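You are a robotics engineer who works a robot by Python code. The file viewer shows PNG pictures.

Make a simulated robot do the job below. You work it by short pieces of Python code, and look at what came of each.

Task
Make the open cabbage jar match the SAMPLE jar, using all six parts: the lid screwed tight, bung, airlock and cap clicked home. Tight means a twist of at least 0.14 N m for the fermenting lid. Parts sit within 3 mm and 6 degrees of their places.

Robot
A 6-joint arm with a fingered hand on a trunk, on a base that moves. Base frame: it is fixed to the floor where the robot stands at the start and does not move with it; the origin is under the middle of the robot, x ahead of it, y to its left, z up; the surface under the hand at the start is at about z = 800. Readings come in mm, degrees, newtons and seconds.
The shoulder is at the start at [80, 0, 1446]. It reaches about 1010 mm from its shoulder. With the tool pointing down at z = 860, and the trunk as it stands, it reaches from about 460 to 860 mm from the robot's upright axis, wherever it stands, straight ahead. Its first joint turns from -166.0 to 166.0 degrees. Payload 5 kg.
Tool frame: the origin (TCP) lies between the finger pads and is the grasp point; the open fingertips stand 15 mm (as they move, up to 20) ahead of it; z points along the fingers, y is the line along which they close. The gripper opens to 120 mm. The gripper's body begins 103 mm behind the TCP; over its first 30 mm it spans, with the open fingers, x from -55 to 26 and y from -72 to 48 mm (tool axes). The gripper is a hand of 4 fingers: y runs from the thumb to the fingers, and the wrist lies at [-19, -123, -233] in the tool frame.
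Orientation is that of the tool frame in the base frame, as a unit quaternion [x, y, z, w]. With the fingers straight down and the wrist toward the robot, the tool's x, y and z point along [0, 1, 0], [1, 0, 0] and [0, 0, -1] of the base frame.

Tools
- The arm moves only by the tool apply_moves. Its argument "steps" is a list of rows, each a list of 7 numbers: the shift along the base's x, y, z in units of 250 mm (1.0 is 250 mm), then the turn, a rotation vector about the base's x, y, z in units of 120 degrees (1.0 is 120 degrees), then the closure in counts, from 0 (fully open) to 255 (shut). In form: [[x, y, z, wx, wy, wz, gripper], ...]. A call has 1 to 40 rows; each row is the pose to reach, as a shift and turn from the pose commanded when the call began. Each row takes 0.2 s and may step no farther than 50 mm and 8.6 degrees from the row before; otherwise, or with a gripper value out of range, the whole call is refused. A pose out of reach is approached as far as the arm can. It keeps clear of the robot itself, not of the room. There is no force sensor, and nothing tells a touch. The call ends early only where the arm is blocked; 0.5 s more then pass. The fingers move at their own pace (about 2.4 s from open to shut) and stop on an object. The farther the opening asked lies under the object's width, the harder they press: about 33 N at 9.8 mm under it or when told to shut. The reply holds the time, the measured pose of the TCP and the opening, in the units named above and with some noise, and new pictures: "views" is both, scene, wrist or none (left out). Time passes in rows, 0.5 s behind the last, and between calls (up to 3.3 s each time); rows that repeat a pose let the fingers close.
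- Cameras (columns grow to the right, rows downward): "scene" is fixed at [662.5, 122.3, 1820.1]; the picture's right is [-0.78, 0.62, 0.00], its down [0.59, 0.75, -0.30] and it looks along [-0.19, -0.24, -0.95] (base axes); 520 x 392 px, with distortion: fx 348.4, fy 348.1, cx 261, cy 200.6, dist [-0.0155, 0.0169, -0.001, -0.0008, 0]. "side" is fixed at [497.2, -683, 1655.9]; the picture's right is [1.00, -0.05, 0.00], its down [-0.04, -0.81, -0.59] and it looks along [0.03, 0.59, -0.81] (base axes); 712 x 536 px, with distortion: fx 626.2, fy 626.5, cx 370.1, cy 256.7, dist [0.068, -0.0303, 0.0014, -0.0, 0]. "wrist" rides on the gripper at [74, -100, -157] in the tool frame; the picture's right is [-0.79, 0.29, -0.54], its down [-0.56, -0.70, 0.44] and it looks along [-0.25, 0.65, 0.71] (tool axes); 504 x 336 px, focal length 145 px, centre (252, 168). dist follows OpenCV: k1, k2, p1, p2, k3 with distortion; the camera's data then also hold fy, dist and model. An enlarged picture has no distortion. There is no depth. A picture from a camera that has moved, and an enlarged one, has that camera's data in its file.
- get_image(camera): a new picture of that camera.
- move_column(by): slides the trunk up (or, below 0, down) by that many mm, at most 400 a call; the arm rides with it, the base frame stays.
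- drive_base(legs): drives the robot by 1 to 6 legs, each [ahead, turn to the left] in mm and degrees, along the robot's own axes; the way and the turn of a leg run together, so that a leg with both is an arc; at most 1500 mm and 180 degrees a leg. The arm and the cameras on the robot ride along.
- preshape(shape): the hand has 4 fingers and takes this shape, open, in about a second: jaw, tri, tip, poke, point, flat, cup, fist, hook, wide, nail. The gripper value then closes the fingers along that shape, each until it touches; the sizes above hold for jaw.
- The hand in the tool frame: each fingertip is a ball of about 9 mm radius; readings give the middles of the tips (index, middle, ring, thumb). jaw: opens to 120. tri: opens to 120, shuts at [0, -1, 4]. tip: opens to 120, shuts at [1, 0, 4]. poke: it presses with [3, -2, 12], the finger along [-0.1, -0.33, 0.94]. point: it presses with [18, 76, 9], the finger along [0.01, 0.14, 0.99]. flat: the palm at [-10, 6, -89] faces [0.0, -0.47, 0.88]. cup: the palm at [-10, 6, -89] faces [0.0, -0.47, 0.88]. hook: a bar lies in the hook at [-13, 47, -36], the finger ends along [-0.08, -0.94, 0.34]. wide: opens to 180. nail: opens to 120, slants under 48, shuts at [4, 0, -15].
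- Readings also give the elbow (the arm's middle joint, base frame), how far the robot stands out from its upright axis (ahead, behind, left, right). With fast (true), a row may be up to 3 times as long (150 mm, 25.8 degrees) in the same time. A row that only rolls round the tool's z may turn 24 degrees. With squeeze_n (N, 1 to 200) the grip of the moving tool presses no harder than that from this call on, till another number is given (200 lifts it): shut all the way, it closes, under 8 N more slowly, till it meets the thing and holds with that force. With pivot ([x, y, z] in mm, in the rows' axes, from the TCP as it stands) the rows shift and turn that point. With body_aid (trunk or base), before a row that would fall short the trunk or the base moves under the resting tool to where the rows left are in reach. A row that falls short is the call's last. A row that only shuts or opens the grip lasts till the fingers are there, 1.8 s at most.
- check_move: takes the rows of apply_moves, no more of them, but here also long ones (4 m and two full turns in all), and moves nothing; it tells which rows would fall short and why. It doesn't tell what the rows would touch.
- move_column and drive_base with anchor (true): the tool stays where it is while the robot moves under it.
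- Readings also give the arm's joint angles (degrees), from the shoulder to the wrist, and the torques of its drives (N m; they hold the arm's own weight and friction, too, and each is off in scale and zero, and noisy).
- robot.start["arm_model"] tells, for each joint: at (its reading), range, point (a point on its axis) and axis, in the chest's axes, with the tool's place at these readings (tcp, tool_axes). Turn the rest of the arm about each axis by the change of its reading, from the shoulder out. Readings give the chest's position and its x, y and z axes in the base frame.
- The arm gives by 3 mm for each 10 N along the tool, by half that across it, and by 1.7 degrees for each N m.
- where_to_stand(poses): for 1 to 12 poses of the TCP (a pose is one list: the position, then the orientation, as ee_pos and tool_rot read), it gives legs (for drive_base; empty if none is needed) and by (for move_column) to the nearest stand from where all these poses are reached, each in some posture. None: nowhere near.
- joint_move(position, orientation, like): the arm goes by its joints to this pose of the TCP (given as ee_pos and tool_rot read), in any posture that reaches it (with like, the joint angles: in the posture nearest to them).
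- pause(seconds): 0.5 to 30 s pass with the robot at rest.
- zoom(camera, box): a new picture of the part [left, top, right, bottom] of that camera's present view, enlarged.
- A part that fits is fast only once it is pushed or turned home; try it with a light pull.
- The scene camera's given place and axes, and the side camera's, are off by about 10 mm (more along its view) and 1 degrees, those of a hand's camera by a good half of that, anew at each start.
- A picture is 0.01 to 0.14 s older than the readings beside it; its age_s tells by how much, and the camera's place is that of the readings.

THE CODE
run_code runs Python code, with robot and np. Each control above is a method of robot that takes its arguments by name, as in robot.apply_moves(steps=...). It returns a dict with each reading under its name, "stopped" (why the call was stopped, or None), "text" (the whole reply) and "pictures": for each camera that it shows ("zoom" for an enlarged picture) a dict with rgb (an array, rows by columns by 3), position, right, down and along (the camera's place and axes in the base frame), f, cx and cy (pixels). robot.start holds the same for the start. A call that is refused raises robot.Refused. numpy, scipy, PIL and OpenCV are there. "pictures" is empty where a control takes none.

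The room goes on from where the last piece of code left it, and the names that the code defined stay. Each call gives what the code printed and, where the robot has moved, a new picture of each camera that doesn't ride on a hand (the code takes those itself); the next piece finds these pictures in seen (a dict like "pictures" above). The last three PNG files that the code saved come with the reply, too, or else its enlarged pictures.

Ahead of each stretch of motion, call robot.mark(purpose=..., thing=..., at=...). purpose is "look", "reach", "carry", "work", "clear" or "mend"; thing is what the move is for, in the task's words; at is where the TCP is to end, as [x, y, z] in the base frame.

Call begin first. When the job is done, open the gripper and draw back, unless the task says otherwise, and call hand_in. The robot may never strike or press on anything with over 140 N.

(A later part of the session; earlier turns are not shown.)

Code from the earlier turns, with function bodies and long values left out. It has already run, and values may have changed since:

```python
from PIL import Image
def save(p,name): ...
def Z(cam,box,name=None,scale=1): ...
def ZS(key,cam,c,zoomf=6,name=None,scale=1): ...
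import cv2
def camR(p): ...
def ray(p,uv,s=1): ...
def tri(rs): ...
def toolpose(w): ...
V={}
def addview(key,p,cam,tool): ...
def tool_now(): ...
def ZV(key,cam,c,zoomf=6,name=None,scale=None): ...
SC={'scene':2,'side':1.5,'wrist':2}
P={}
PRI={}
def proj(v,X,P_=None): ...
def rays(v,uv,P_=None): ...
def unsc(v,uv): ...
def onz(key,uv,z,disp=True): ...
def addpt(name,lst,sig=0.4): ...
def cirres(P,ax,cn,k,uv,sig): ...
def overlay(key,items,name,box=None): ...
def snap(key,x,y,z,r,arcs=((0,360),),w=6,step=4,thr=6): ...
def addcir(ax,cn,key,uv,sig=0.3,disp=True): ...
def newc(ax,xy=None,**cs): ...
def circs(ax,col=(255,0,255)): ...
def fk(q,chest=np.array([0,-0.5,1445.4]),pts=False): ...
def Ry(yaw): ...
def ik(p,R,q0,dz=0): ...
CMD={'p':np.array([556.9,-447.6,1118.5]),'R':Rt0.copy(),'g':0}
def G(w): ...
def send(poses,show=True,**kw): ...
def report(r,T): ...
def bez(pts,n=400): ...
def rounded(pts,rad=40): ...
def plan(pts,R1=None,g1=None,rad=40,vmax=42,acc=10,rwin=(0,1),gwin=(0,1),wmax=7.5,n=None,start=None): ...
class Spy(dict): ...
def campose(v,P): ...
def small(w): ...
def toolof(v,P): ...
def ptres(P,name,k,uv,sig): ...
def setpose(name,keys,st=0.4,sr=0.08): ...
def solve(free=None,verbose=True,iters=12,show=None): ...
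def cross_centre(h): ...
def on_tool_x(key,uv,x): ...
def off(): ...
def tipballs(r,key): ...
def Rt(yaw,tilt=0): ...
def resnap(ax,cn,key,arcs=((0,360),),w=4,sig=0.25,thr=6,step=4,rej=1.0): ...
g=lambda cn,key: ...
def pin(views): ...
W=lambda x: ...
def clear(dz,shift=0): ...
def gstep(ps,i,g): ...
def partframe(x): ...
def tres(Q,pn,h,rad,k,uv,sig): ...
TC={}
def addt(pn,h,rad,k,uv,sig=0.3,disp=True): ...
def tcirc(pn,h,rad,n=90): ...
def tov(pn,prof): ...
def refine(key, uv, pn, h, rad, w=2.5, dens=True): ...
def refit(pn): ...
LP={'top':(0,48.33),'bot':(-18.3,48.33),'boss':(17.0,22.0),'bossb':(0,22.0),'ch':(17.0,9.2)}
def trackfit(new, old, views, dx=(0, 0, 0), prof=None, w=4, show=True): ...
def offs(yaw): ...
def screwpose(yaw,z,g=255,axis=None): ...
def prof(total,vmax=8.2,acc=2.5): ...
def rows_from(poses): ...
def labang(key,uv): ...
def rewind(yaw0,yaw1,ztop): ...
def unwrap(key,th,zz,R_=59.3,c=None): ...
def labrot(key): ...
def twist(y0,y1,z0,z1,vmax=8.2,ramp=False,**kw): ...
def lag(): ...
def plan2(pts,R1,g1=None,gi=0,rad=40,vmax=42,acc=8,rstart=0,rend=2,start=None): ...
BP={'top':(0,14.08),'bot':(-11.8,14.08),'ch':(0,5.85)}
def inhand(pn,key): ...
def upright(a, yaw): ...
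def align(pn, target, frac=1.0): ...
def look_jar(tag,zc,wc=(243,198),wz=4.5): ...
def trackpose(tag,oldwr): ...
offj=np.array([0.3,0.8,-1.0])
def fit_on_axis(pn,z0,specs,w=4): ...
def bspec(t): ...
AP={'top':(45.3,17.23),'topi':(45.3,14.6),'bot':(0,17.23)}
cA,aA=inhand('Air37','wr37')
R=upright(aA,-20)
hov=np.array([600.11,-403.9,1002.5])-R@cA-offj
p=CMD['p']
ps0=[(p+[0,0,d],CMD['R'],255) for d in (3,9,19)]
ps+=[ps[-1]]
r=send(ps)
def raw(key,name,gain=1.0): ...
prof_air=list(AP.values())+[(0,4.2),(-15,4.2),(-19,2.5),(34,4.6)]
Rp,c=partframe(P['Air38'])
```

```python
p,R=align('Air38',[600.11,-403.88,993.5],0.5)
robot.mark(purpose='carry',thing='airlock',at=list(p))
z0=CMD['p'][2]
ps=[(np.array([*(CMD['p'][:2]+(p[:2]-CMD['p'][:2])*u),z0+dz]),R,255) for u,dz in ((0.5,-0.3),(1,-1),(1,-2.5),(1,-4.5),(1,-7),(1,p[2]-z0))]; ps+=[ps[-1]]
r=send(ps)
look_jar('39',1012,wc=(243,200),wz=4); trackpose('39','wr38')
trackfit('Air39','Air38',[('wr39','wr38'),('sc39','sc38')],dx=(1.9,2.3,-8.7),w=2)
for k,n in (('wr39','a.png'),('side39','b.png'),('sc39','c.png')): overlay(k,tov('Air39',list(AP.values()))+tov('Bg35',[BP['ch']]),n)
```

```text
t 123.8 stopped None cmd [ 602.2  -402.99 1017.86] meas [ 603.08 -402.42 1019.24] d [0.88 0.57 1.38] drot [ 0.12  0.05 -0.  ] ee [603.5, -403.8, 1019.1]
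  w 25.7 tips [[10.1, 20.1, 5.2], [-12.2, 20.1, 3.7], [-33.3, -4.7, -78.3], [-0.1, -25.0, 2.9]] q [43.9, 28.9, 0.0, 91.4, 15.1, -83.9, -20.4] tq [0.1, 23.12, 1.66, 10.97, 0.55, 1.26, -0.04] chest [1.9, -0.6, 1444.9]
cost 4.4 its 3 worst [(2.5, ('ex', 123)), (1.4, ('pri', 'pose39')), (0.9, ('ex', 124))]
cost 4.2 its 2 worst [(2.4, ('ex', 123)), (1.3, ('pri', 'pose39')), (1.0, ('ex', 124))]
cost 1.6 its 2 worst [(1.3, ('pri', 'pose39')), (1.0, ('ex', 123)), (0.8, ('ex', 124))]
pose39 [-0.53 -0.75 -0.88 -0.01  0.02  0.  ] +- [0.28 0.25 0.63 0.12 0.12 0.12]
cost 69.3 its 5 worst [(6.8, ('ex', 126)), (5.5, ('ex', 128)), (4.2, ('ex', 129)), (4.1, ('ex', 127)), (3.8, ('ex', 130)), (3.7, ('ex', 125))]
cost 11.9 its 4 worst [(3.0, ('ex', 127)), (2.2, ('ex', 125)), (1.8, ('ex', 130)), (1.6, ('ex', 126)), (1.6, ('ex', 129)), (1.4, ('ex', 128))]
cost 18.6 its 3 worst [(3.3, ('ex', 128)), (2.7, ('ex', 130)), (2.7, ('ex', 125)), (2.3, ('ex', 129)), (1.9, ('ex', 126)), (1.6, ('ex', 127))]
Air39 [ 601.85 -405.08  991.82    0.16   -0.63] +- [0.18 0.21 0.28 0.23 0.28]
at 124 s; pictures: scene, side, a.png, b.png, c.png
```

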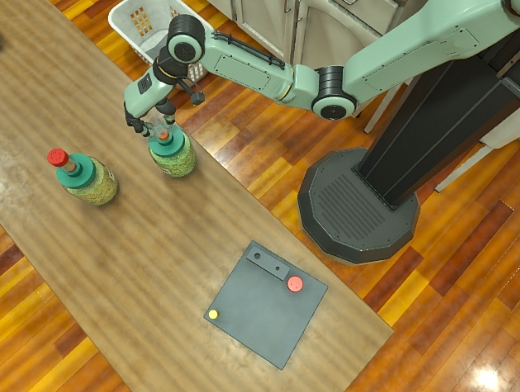

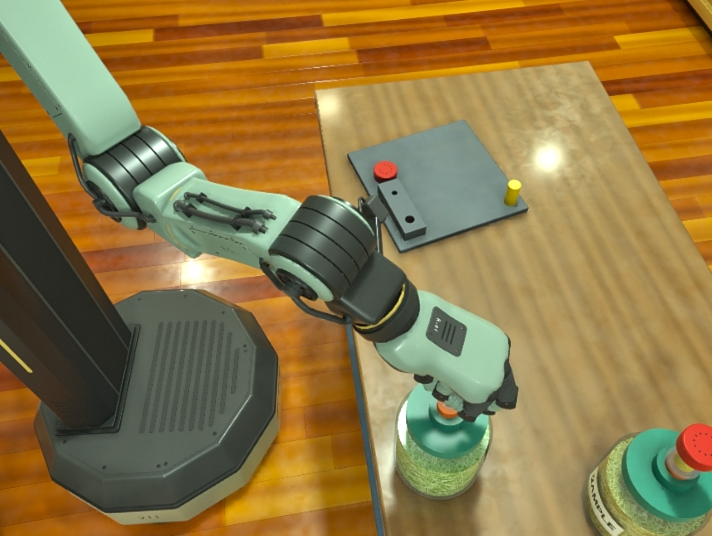

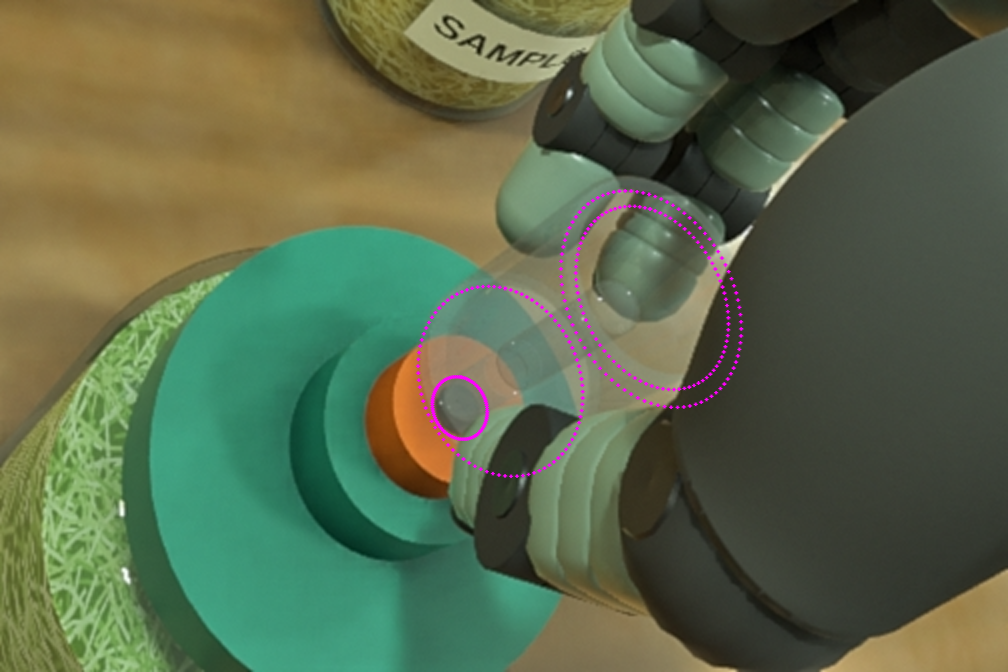

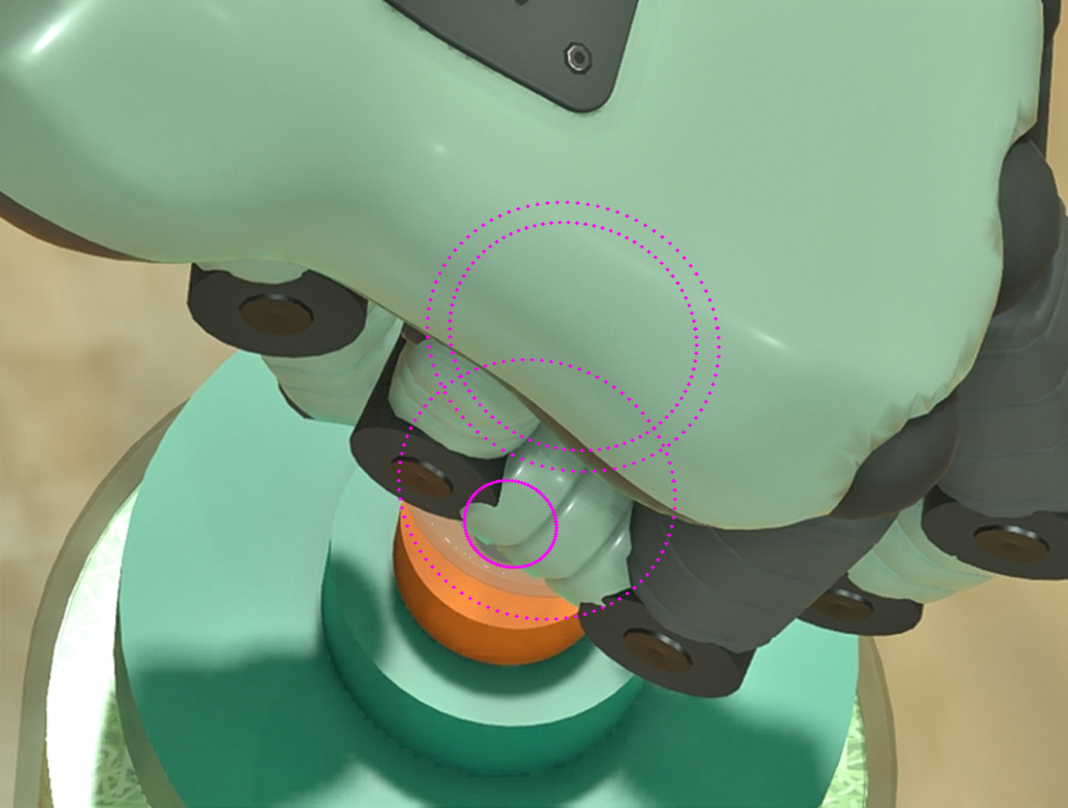

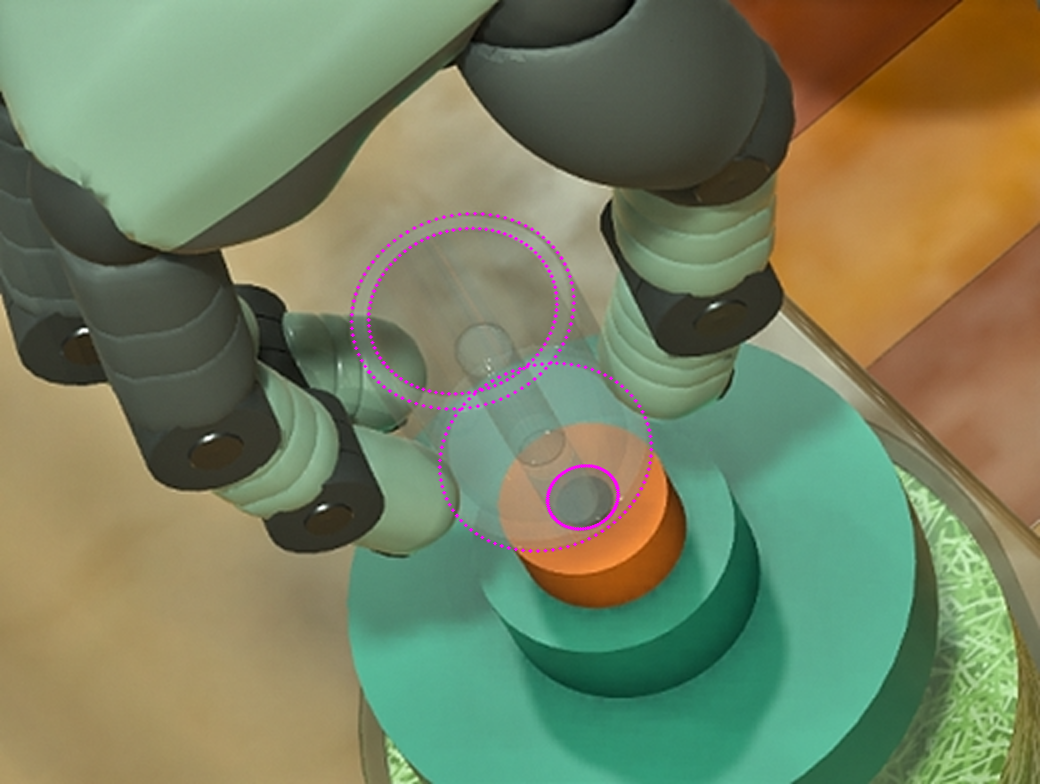

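```python
def drop(pn):
    for k in [k for k in TC if k[0]==pn]: TC[k]=(TC[k][0][:0],TC[k][1])
def from_hand(pn,ca,key):
    R,t=toolof(V[key],P); c=R@ca[0]+t; a=R@ca[1]; P[pn]=np.array([*c,np.degrees(-a[1]),np.degrees(a[0])])
caA=inhand('Air38','wr38')
def air_track(tag,views=('sc','side')):
    pn='Air'+tag; drop(pn); from_hand(pn,caA,'wr'+tag); print('from hand',P[pn]); x0=P[pn].copy()
    PRI[pn]=(x0,np.array([1,1,1,0.7,0.7]))
    for rep in range(2):
        for key in [k for k in TC if k[0]=='Air38']:
            cam=key[3][:-2]
            if cam not in views: continue
            C=proj(V[key[3]],tcirc('Air38',key[1],key[2],361)); idx=sorted(set(int(np.argmin(np.linalg.norm(C-q,axis=1))) for q in TC[key][0]))
            uv=refine(cam+tag,proj(V[cam+tag],tcirc(pn,key[1],key[2],361))[idx[1::3]],pn,key[1],key[2],w=3)
            if len(uv)>=3: addt(pn,key[1],key[2],cam+tag,uv,0.3,disp=False)
        solve(free={pn},verbose=rep==1)
    for k,n in (('wr'+tag,'a.png'),('side'+tag,'b.png'),('sc'+tag,'c.png')): overlay(k,tov(pn,list(AP.values()))+tov('Bg35',[BP['ch']]),n)
air_track('39')
```

```text
from hand [ 601.55 -403.28  995.32    0.05    0.15]
cost 7.5 its 3 worst [(2.6, ('ex', 127)), (2.4, ('ex', 125)), (1.3, ('ex', 126)), (0.9, ('pri', 'Air39')), (0.1, ('ex', 131)), (0.0, ('ex', 130))]
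cost 6.4 its 2 worst [(2.8, ('ex', 125)), (1.5, ('ex', 126)), (1.3, ('ex', 127)), (1.1, ('pri', 'Air39')), (0.2, ('ex', 131)), (0.0, ('ex', 130))]
Air39 [ 601.8  -403.46  994.56   -0.38   -0.09] +- [0.17 0.14 0.21 0.35 0.29]
at 124 s; pictures: a.png, b.png, c.png
```

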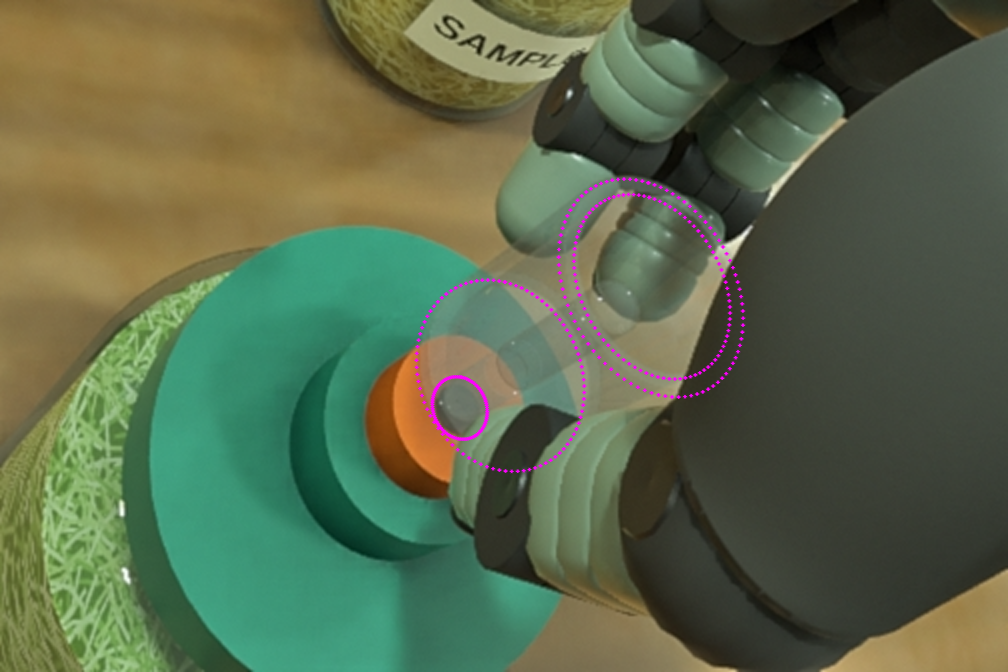

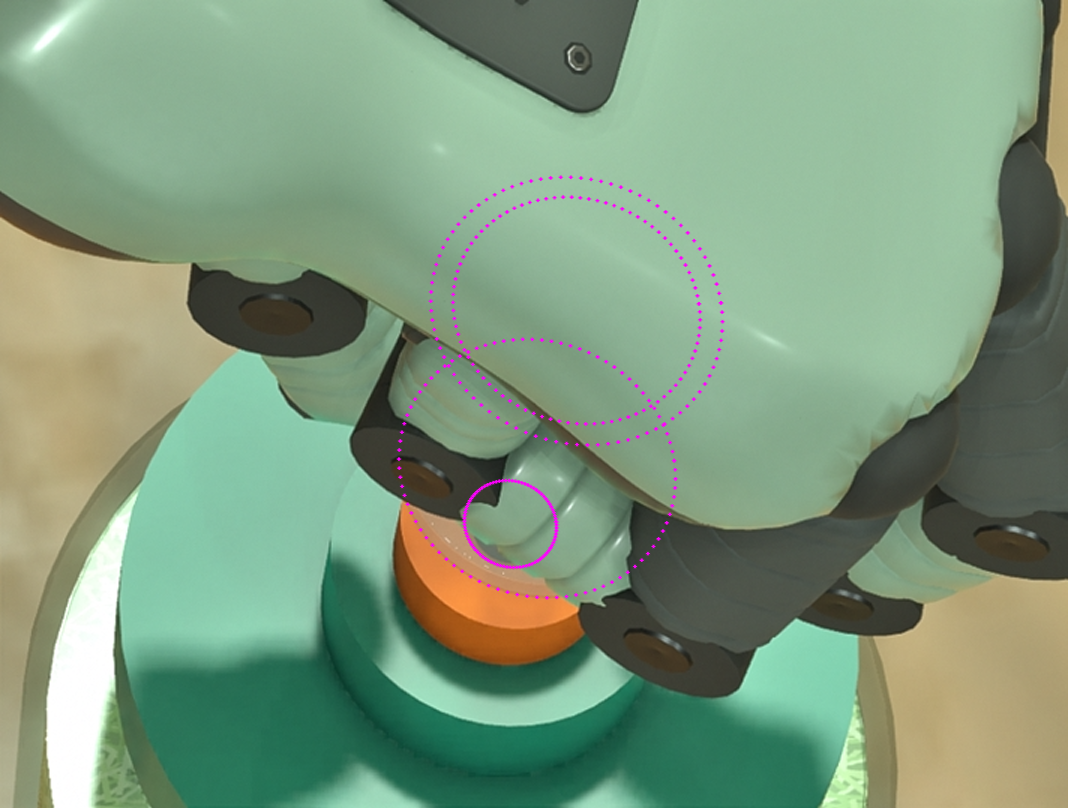

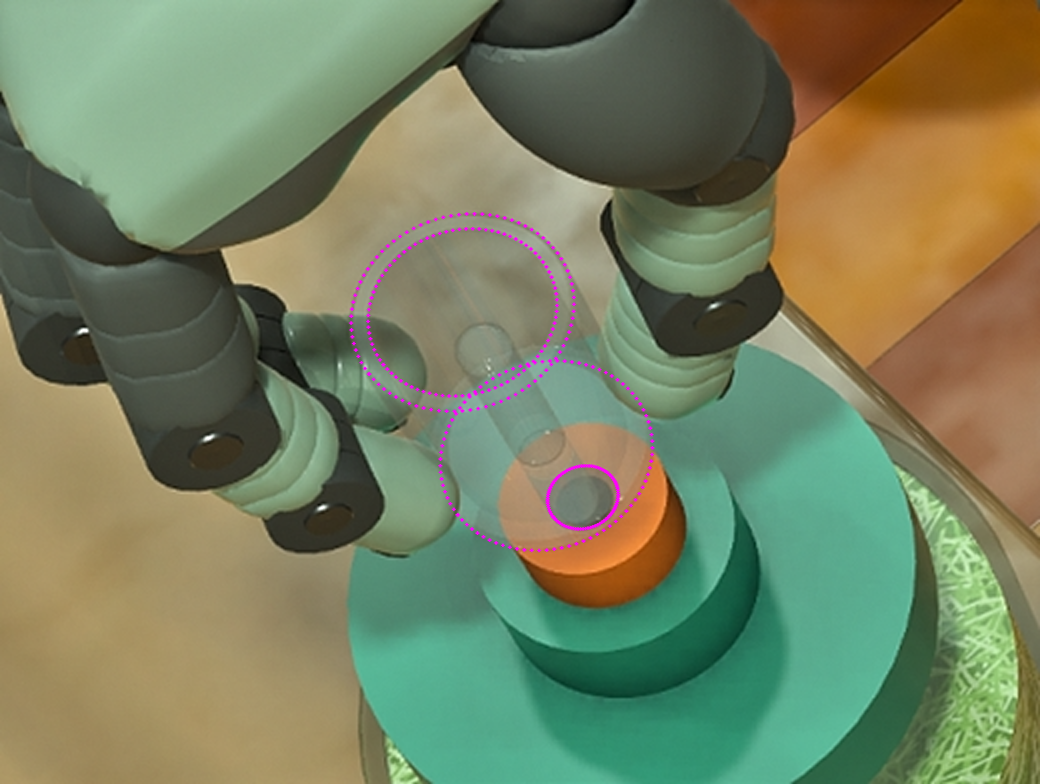

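```python
p0=CMD['p'].copy();R=CMD['R'];d=np.array([-1.25,-0.4,0])
ps=[(p0+d*u+[0,0,dz],R,255) for u,dz in ((0.6,0.5),(1,0.5),(1,0),(1,-1.2),(1,-3),(1,-5),(1,-7),(1,-8),(1,-8))]
robot.mark(purpose='carry',thing='airlock',at=list(ps[-1][0]))
r=send(ps)
look_jar('40',1005,wc=(243,200),wz=4); trackpose('40','wr38'); air_track('40')
```

```text
t 125.7 stopped None cmd [ 600.95 -403.39 1009.86] meas [ 602.11 -403.57 1010.73] d [ 1.16 -0.19  0.87] drot [ 0.03  0.18 -0.02] ee [600.8, -404.1, 1009.9]
  w 25.8 tips [[10.1, 20.1, 5.2], [-12.2, 20.1, 3.7], [-33.3, -4.7, -78.3], [-0.1, -25.0, 2.9]] q [44.1, 28.4, 0.0, 90.8, 15.2, -82.9, -20.8] tq [0.91, 23.58, 1.68, 10.93, 0.47, 1.27, -0.03] chest [1.9, -0.5, 1444.9]
cost 4.3 its 3 worst [(2.6, ('ex', 132)), (1.1, ('pri', 'pose40')), (0.9, ('ex', 133))]
cost 3.4 its 2 worst [(2.2, ('ex', 132)), (1.1, ('pri', 'pose40')), (0.9, ('ex', 133))]
cost 1.1 its 2 worst [(1.0, ('pri', 'pose40')), (0.8, ('ex', 132)), (0.7, ('ex', 133))]
pose40 [-0.76 -0.18 -0.68 -0.    0.01  0.  ] +- [0.28 0.24 0.62 0.12 0.12 0.12]
from hand [ 600.29 -403.88  987.01   -0.03    0.27]
cost 7.0 its 3 worst [(2.7, ('ex', 136)), (2.1, ('ex', 134)), (1.3, ('ex', 135)), (0.7, ('pri', 'Air40'))]
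cost 11.9 its 3 worst [(3.8, ('ex', 136)), (2.4, ('ex', 134)), (1.6, ('ex', 135)), (1.1, ('pri', 'Air40'))]
Air40 [ 600.51 -403.48  986.79    0.34   -0.3 ] +- [0.21 0.53 0.82 0.36 0.32]
at 126 s; pictures: scene, side, a.png, b.png, c.png
```

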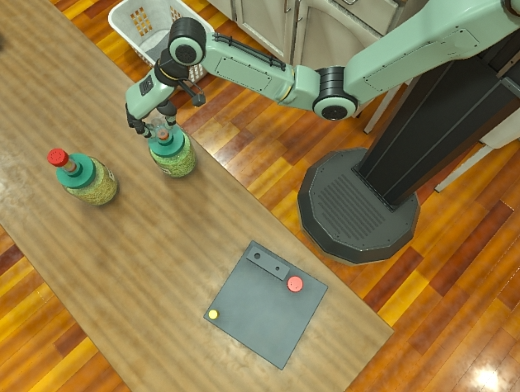

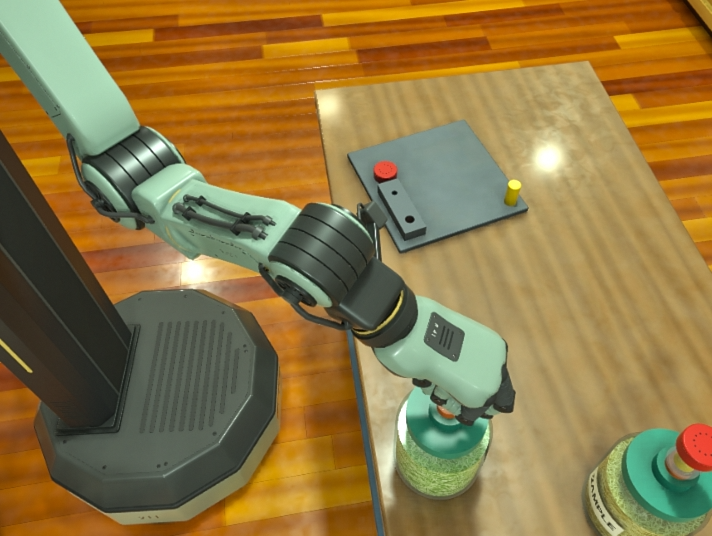

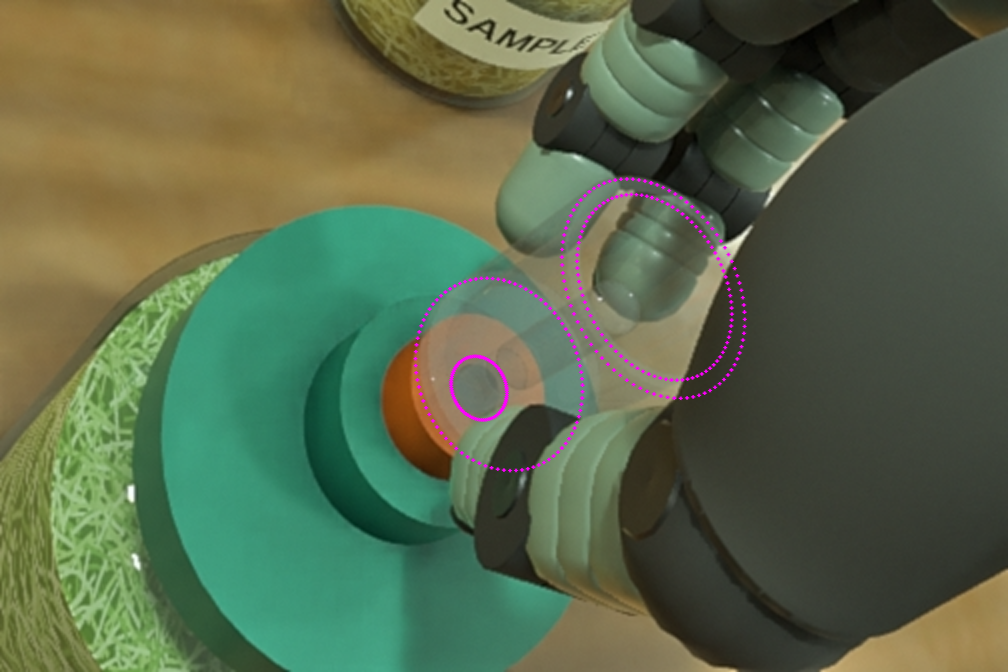

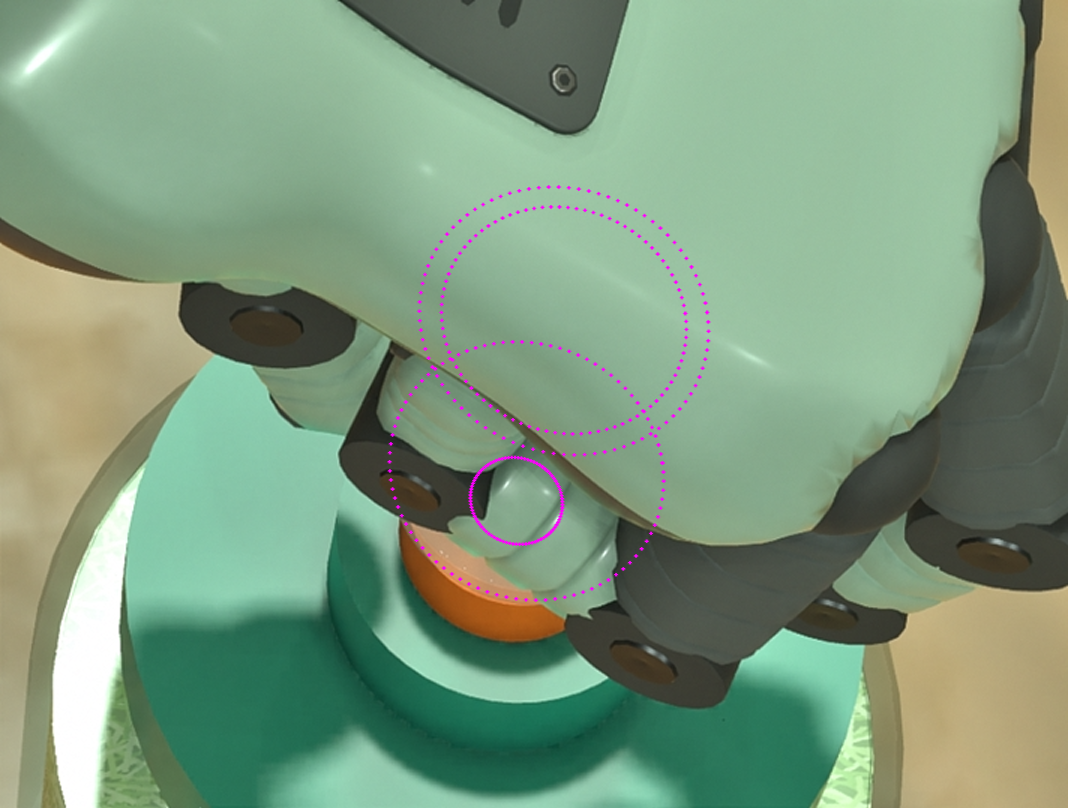

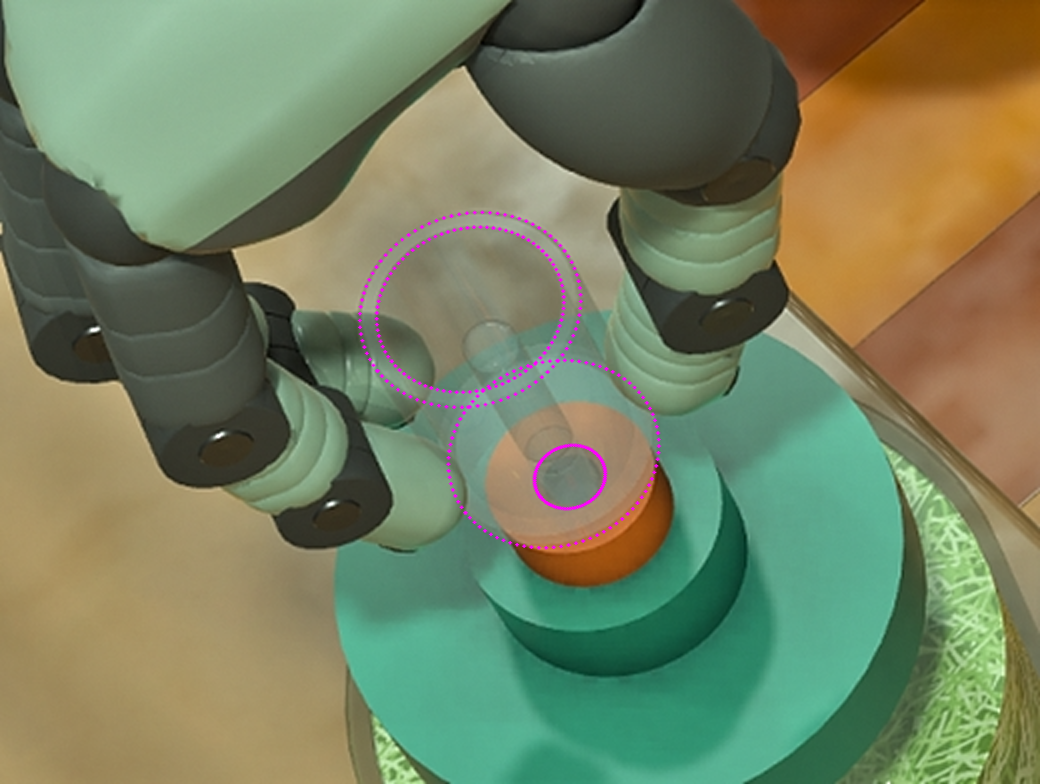

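```python
p=CMD['p']+[-0.1,0,-17]
robot.mark(purpose='work',thing='airlock',at=list(p))
ps=plan([p],acc=1.5,vmax=3); ps+=[ps[-1]]
r=send(ps,squeeze_n=18)
look_jar('41',1000,wc=(243,200),wz=4); trackpose('41','wr38'); air_track('41')
```

```text
t 127.7 stopped None cmd [ 600.85 -403.39  992.86] meas [ 600.26 -404.21 1000.38] d [-0.59 -0.82  7.52] drot [-0.19 -0.24 -0.06] ee [601.0, -403.7, 1000.6]
  w 22.7 tips [[12.7, 19.6, 5.2], [-12.2, 20.1, 3.7], [-33.3, -4.7, -78.3], [-1.3, -24.6, 3.0]] q [44.1, 27.7, 0.0, 89.8, 15.3, -80.9, -21.3] tq [-0.9, 16.21, 1.78, 6.03, 0.11, -0.11, -0.02] chest [-1.3, 0.5, 1446.6]
cost 6.6 its 3 worst [(3.4, ('ex', 137)), (1.0, ('pri', 'pose41')), (1.0, ('ex', 138))]
cost 3.2 its 3 worst [(2.1, ('ex', 137)), (1.0, ('pri', 'pose41')), (0.9, ('ex', 138))]
cost 1.2 its 2 worst [(1.0, ('pri', 'pose41')), (0.8, ('ex', 137)), (0.8, ('ex', 138))]
pose41 [ 0.69  0.68 -0.29  0.01 -0.01 -0.  ] +- [0.28 0.24 0.62 0.12 0.12 0.12]
from hand [ 600.08 -403.75  977.05   -0.23   -0.18]
cost 11.0 its 4 worst [(3.7, ('ex', 140)), (2.8, ('ex', 139)), (0.7, ('pri', 'Air41')), (0.6, ('ex', 141)), (0.2, ('ex', 142))]
cost 5.7 its 3 worst [(2.5, ('ex', 139)), (1.7, ('ex', 140)), (1.3, ('pri', 'Air41')), (0.5, ('ex', 141)), (0.2, ('ex', 142))]
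Air41 [ 600.2  -403.88  977.48    0.61   -0.31] +- [0.18 0.14 0.21 0.34 0.3 ]
at 128 s; pictures: scene, side, a.png, b.png, c.png
```

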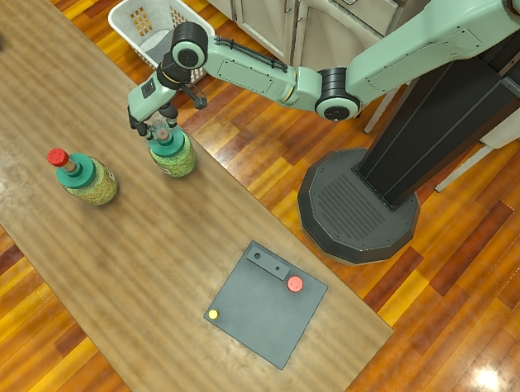

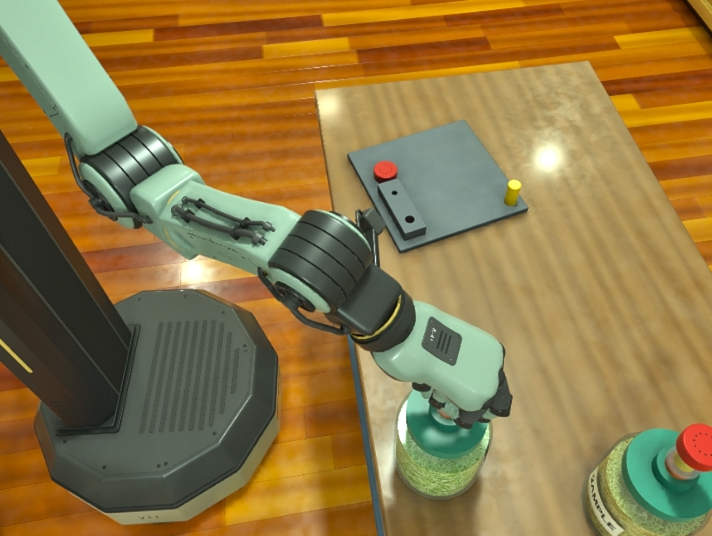

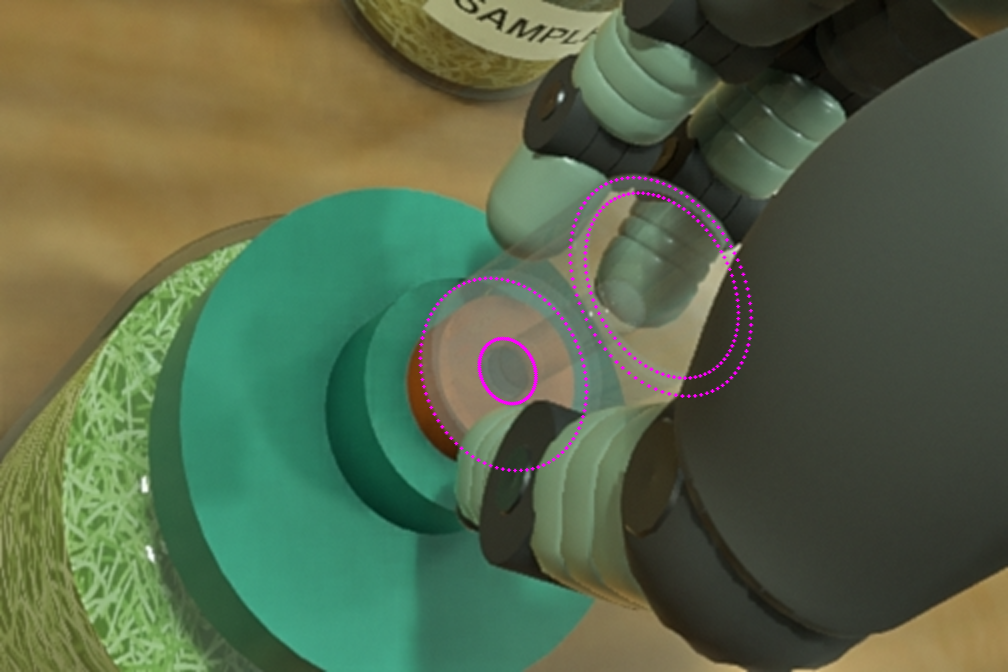

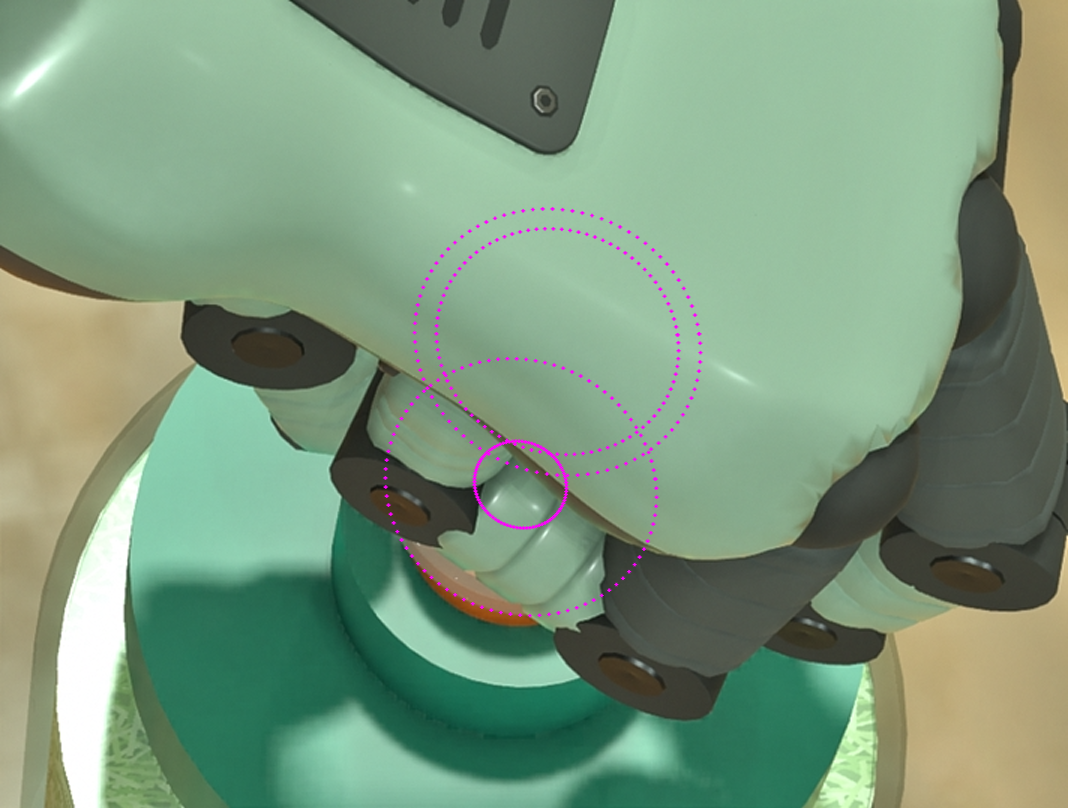

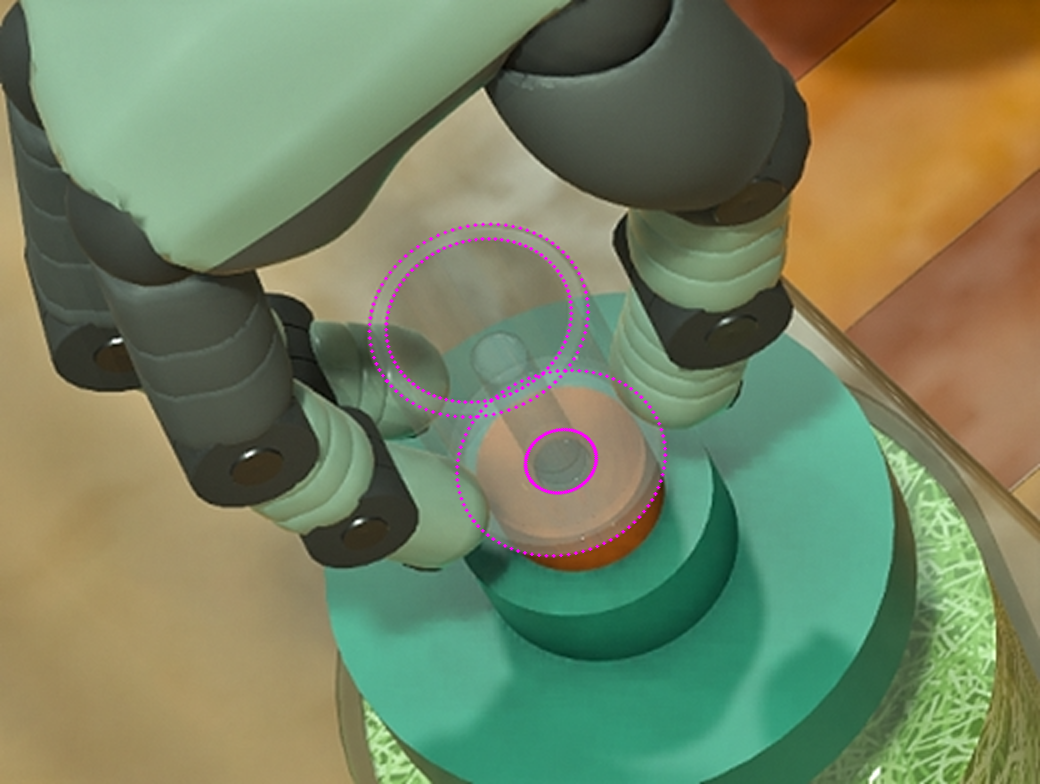

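```python
p0=CMD['p'].copy();R=CMD['R']
ps=[(p0+[0,0,dz],R,255) for dz in (3,7,9.5,11,11)]
robot.mark(purpose='work',thing='airlock',at=list(ps[-1][0]))
r=send(ps)
look_jar('42',1000,wc=(243,200),wz=4); trackpose('42','wr38'); air_track('42')
```

```text
t 129.0 stopped None cmd [ 600.85 -403.39 1003.86] meas [ 601.73 -403.6  1002.26] d [ 0.89 -0.22 -1.6 ] drot [ 0.13  0.18 -0.  ] ee [601.3, -404.8, 1001.4]
  w 22.6 tips [[12.1, 19.1, 5.4], [-11.7, 20.3, 4.6], [-33.3, -4.7, -78.3], [0.2, -24.9, 3.7]] q [44.1, 28.0, 0.0, 90.2, 15.3, -81.9, -21.2] tq [0.48, 27.73, 1.41, 13.64, 1.15, 1.98, 0.11] chest [0.5, -1.1, 1444.5]
cost 13.3 its 3 worst [(5.0, ('ex', 143)), (1.1, ('ex', 144)), (1.0, ('pri', 'pose42'))]
cost 1.0 its 2 worst [(1.0, ('pri', 'pose42')), (0.7, ('ex', 143)), (0.6, ('ex', 144))]
cost 1.0 its 1 worst [(1.0, ('pri', 'pose42')), (0.7, ('ex', 143)), (0.6, ('ex', 144))]
pose42 [-0.82 -0.19 -0.63 -0.    0.01  0.  ] +- [0.27 0.24 0.61 0.12 0.12 0.12]
from hand [ 599.86 -403.89  978.59    0.07    0.27]
cost 7.6 its 3 worst [(2.6, ('ex', 148)), (1.9, ('ex', 145)), (1.3, ('ex', 146)), (1.3, ('pri', 'Air42')), (1.1, ('ex', 147))]
cost 5.2 its 3 worst [(2.0, ('ex', 145)), (1.4, ('ex', 148)), (1.4, ('pri', 'Air42')), (1.3, ('ex', 146)), (0.8, ('ex', 147))]
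Air42 [ 600.04 -403.81  977.71    0.74   -0.07] +- [0.18 0.14 0.21 0.35 0.3 ]
at 129 s; pictures: scene, side, a.png, b.png, c.png
```

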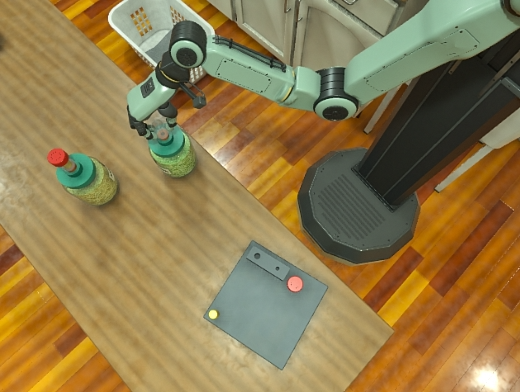

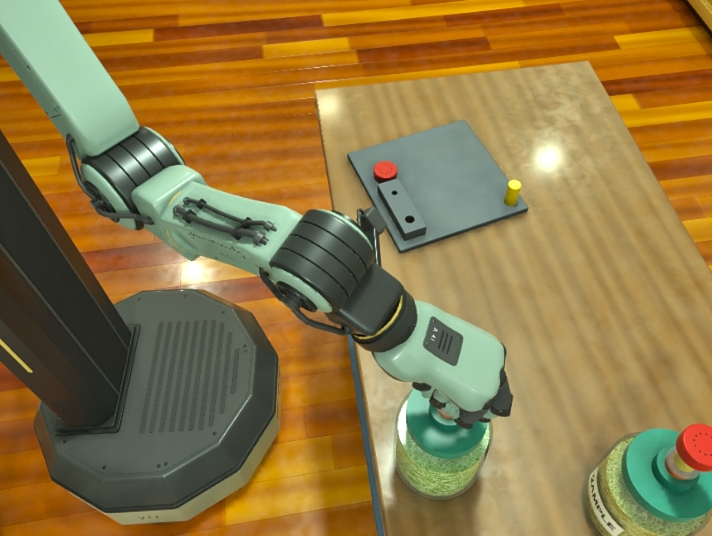

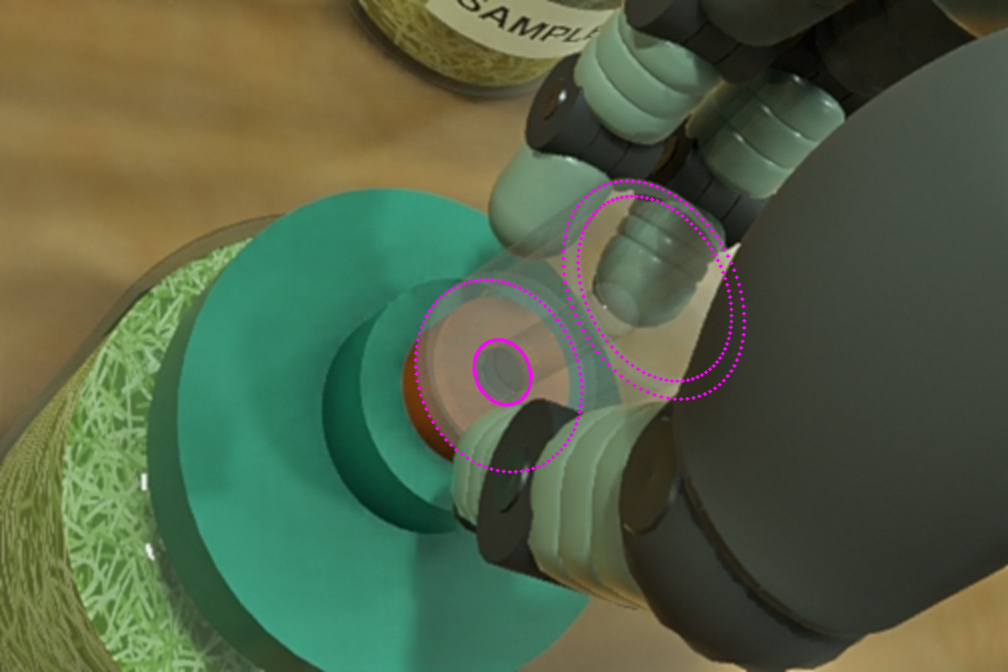

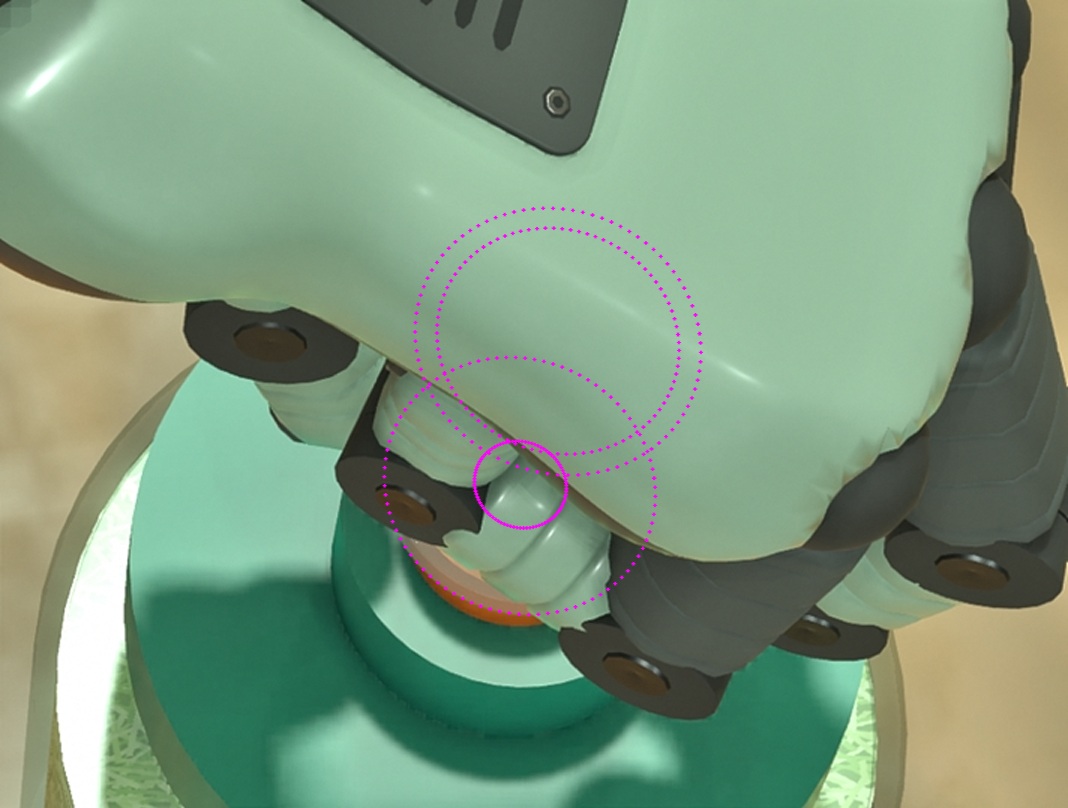

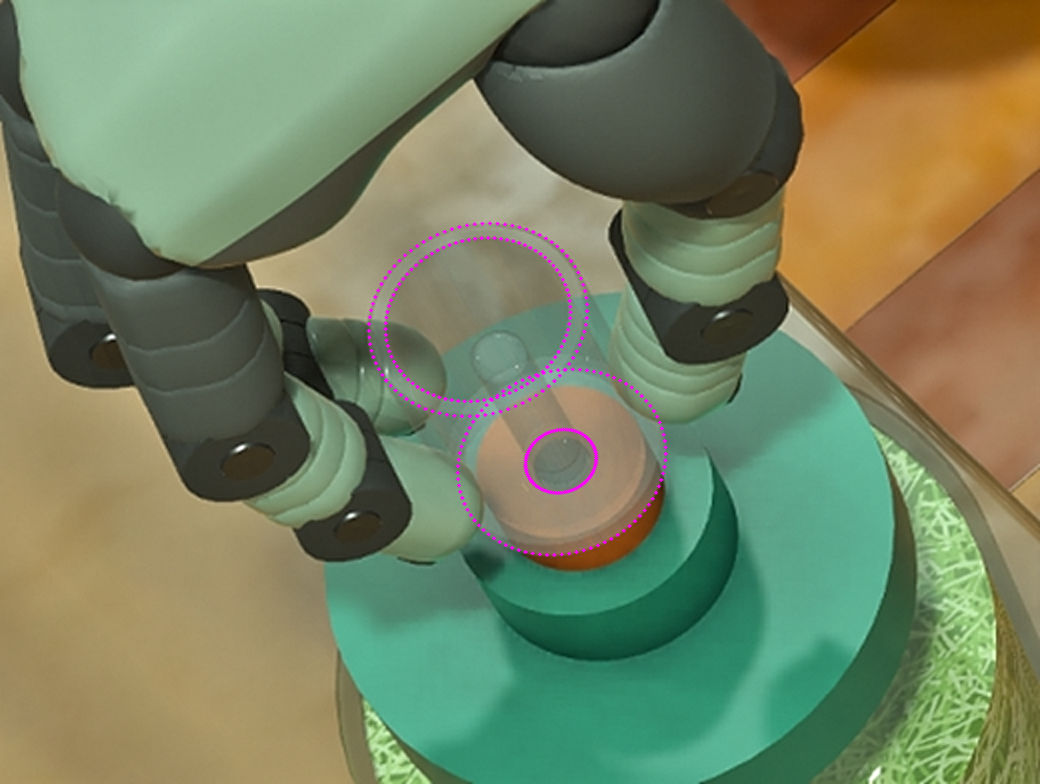

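```python
p=CMD['p']+[0,0,-3];R=CMD['R']
robot.mark(purpose='clear',thing='airlock',at=list(p+[0,0,60]))
r=send([(p,R,255),(p,R,G(52))],show=False)
Rf=Rt(0,2); tgt=np.array([*P['F'],P['float'][2]-4.2])-Rf@np.array([-0.3,0.8,3.9])+[-0.4,0,0.5]
ps=plan2([[p[0],p[1],1085],[tgt[0],tgt[1],990],tgt],Rf,G(40),gi=9,rad=[40,90],rstart=4,rend=3); ps+=[ps[-1]]
print(len(ps),robot.check_move(steps=rows_from(ps))['text']); print(np.array([q[0] for q in ps[:8]]))
robot.mark(purpose='reach',thing='float',at=list(tgt))
r=send(ps)
ZV('wr43','wrist',(248,200),4.5,'a.png');ZV('side43','side',(512,180),6,'b.png')
setpose('pose43',['wr43','side43'],st=1.0,sr=0.12)
overlay('wr43',circs('F')+tipballs(r,'wr43'),'a.png');overlay('side43',circs('F')+tipballs(r,'wr43'),'b.png')
look_jar('43j',1005);raw('side43j','c.png',1.5)
```

```text
22 every row is in reach
fingertips at the last pose, as now bent (base frame): [[812.0, 47.0, 854.0], [812.0, 24.0, 854.0], [766.0, 2.0, 924.0], [740.0, 35.0, 853.0]]
[[ 600.85 -403.39 1004.79]
 [ 600.85 -403.39 1016.58]
 [ 600.85 -403.39 1036.23]
 [ 601.95 -400.62 1063.39]
 [ 612.74 -373.63 1078.19]
 [ 627.79 -335.98 1070.42]
 [ 642.94 -298.08 1062.22]
 [ 658.09 -260.18 1054.02]]
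t 135.2 stopped None cmd [776.37  35.73 857.61] meas [777.17  36.8  857.29] d [ 0.8   1.06 -0.32] drot [ 0.11  0.03 -0.06] ee [776.1, 35.4, 859.1]
  w 40.4 tips [[10.5, 30.2, 3.5], [-10.9, 28.8, 5.6], [-32.5, -9.1, -65.8], [-0.3, -30.1, 2.7]] q [-1.7, 27.9, 0.0, 65.7, -1.3, -54.8, 2.2] tq [0.49, 23.78, 1.98, 12.05, -0.04, 1.38, -0.03] chest [0.7, -1.0, 1445.9]
at 135 s; pictures: scene, side, a.png, b.png, c.png
```

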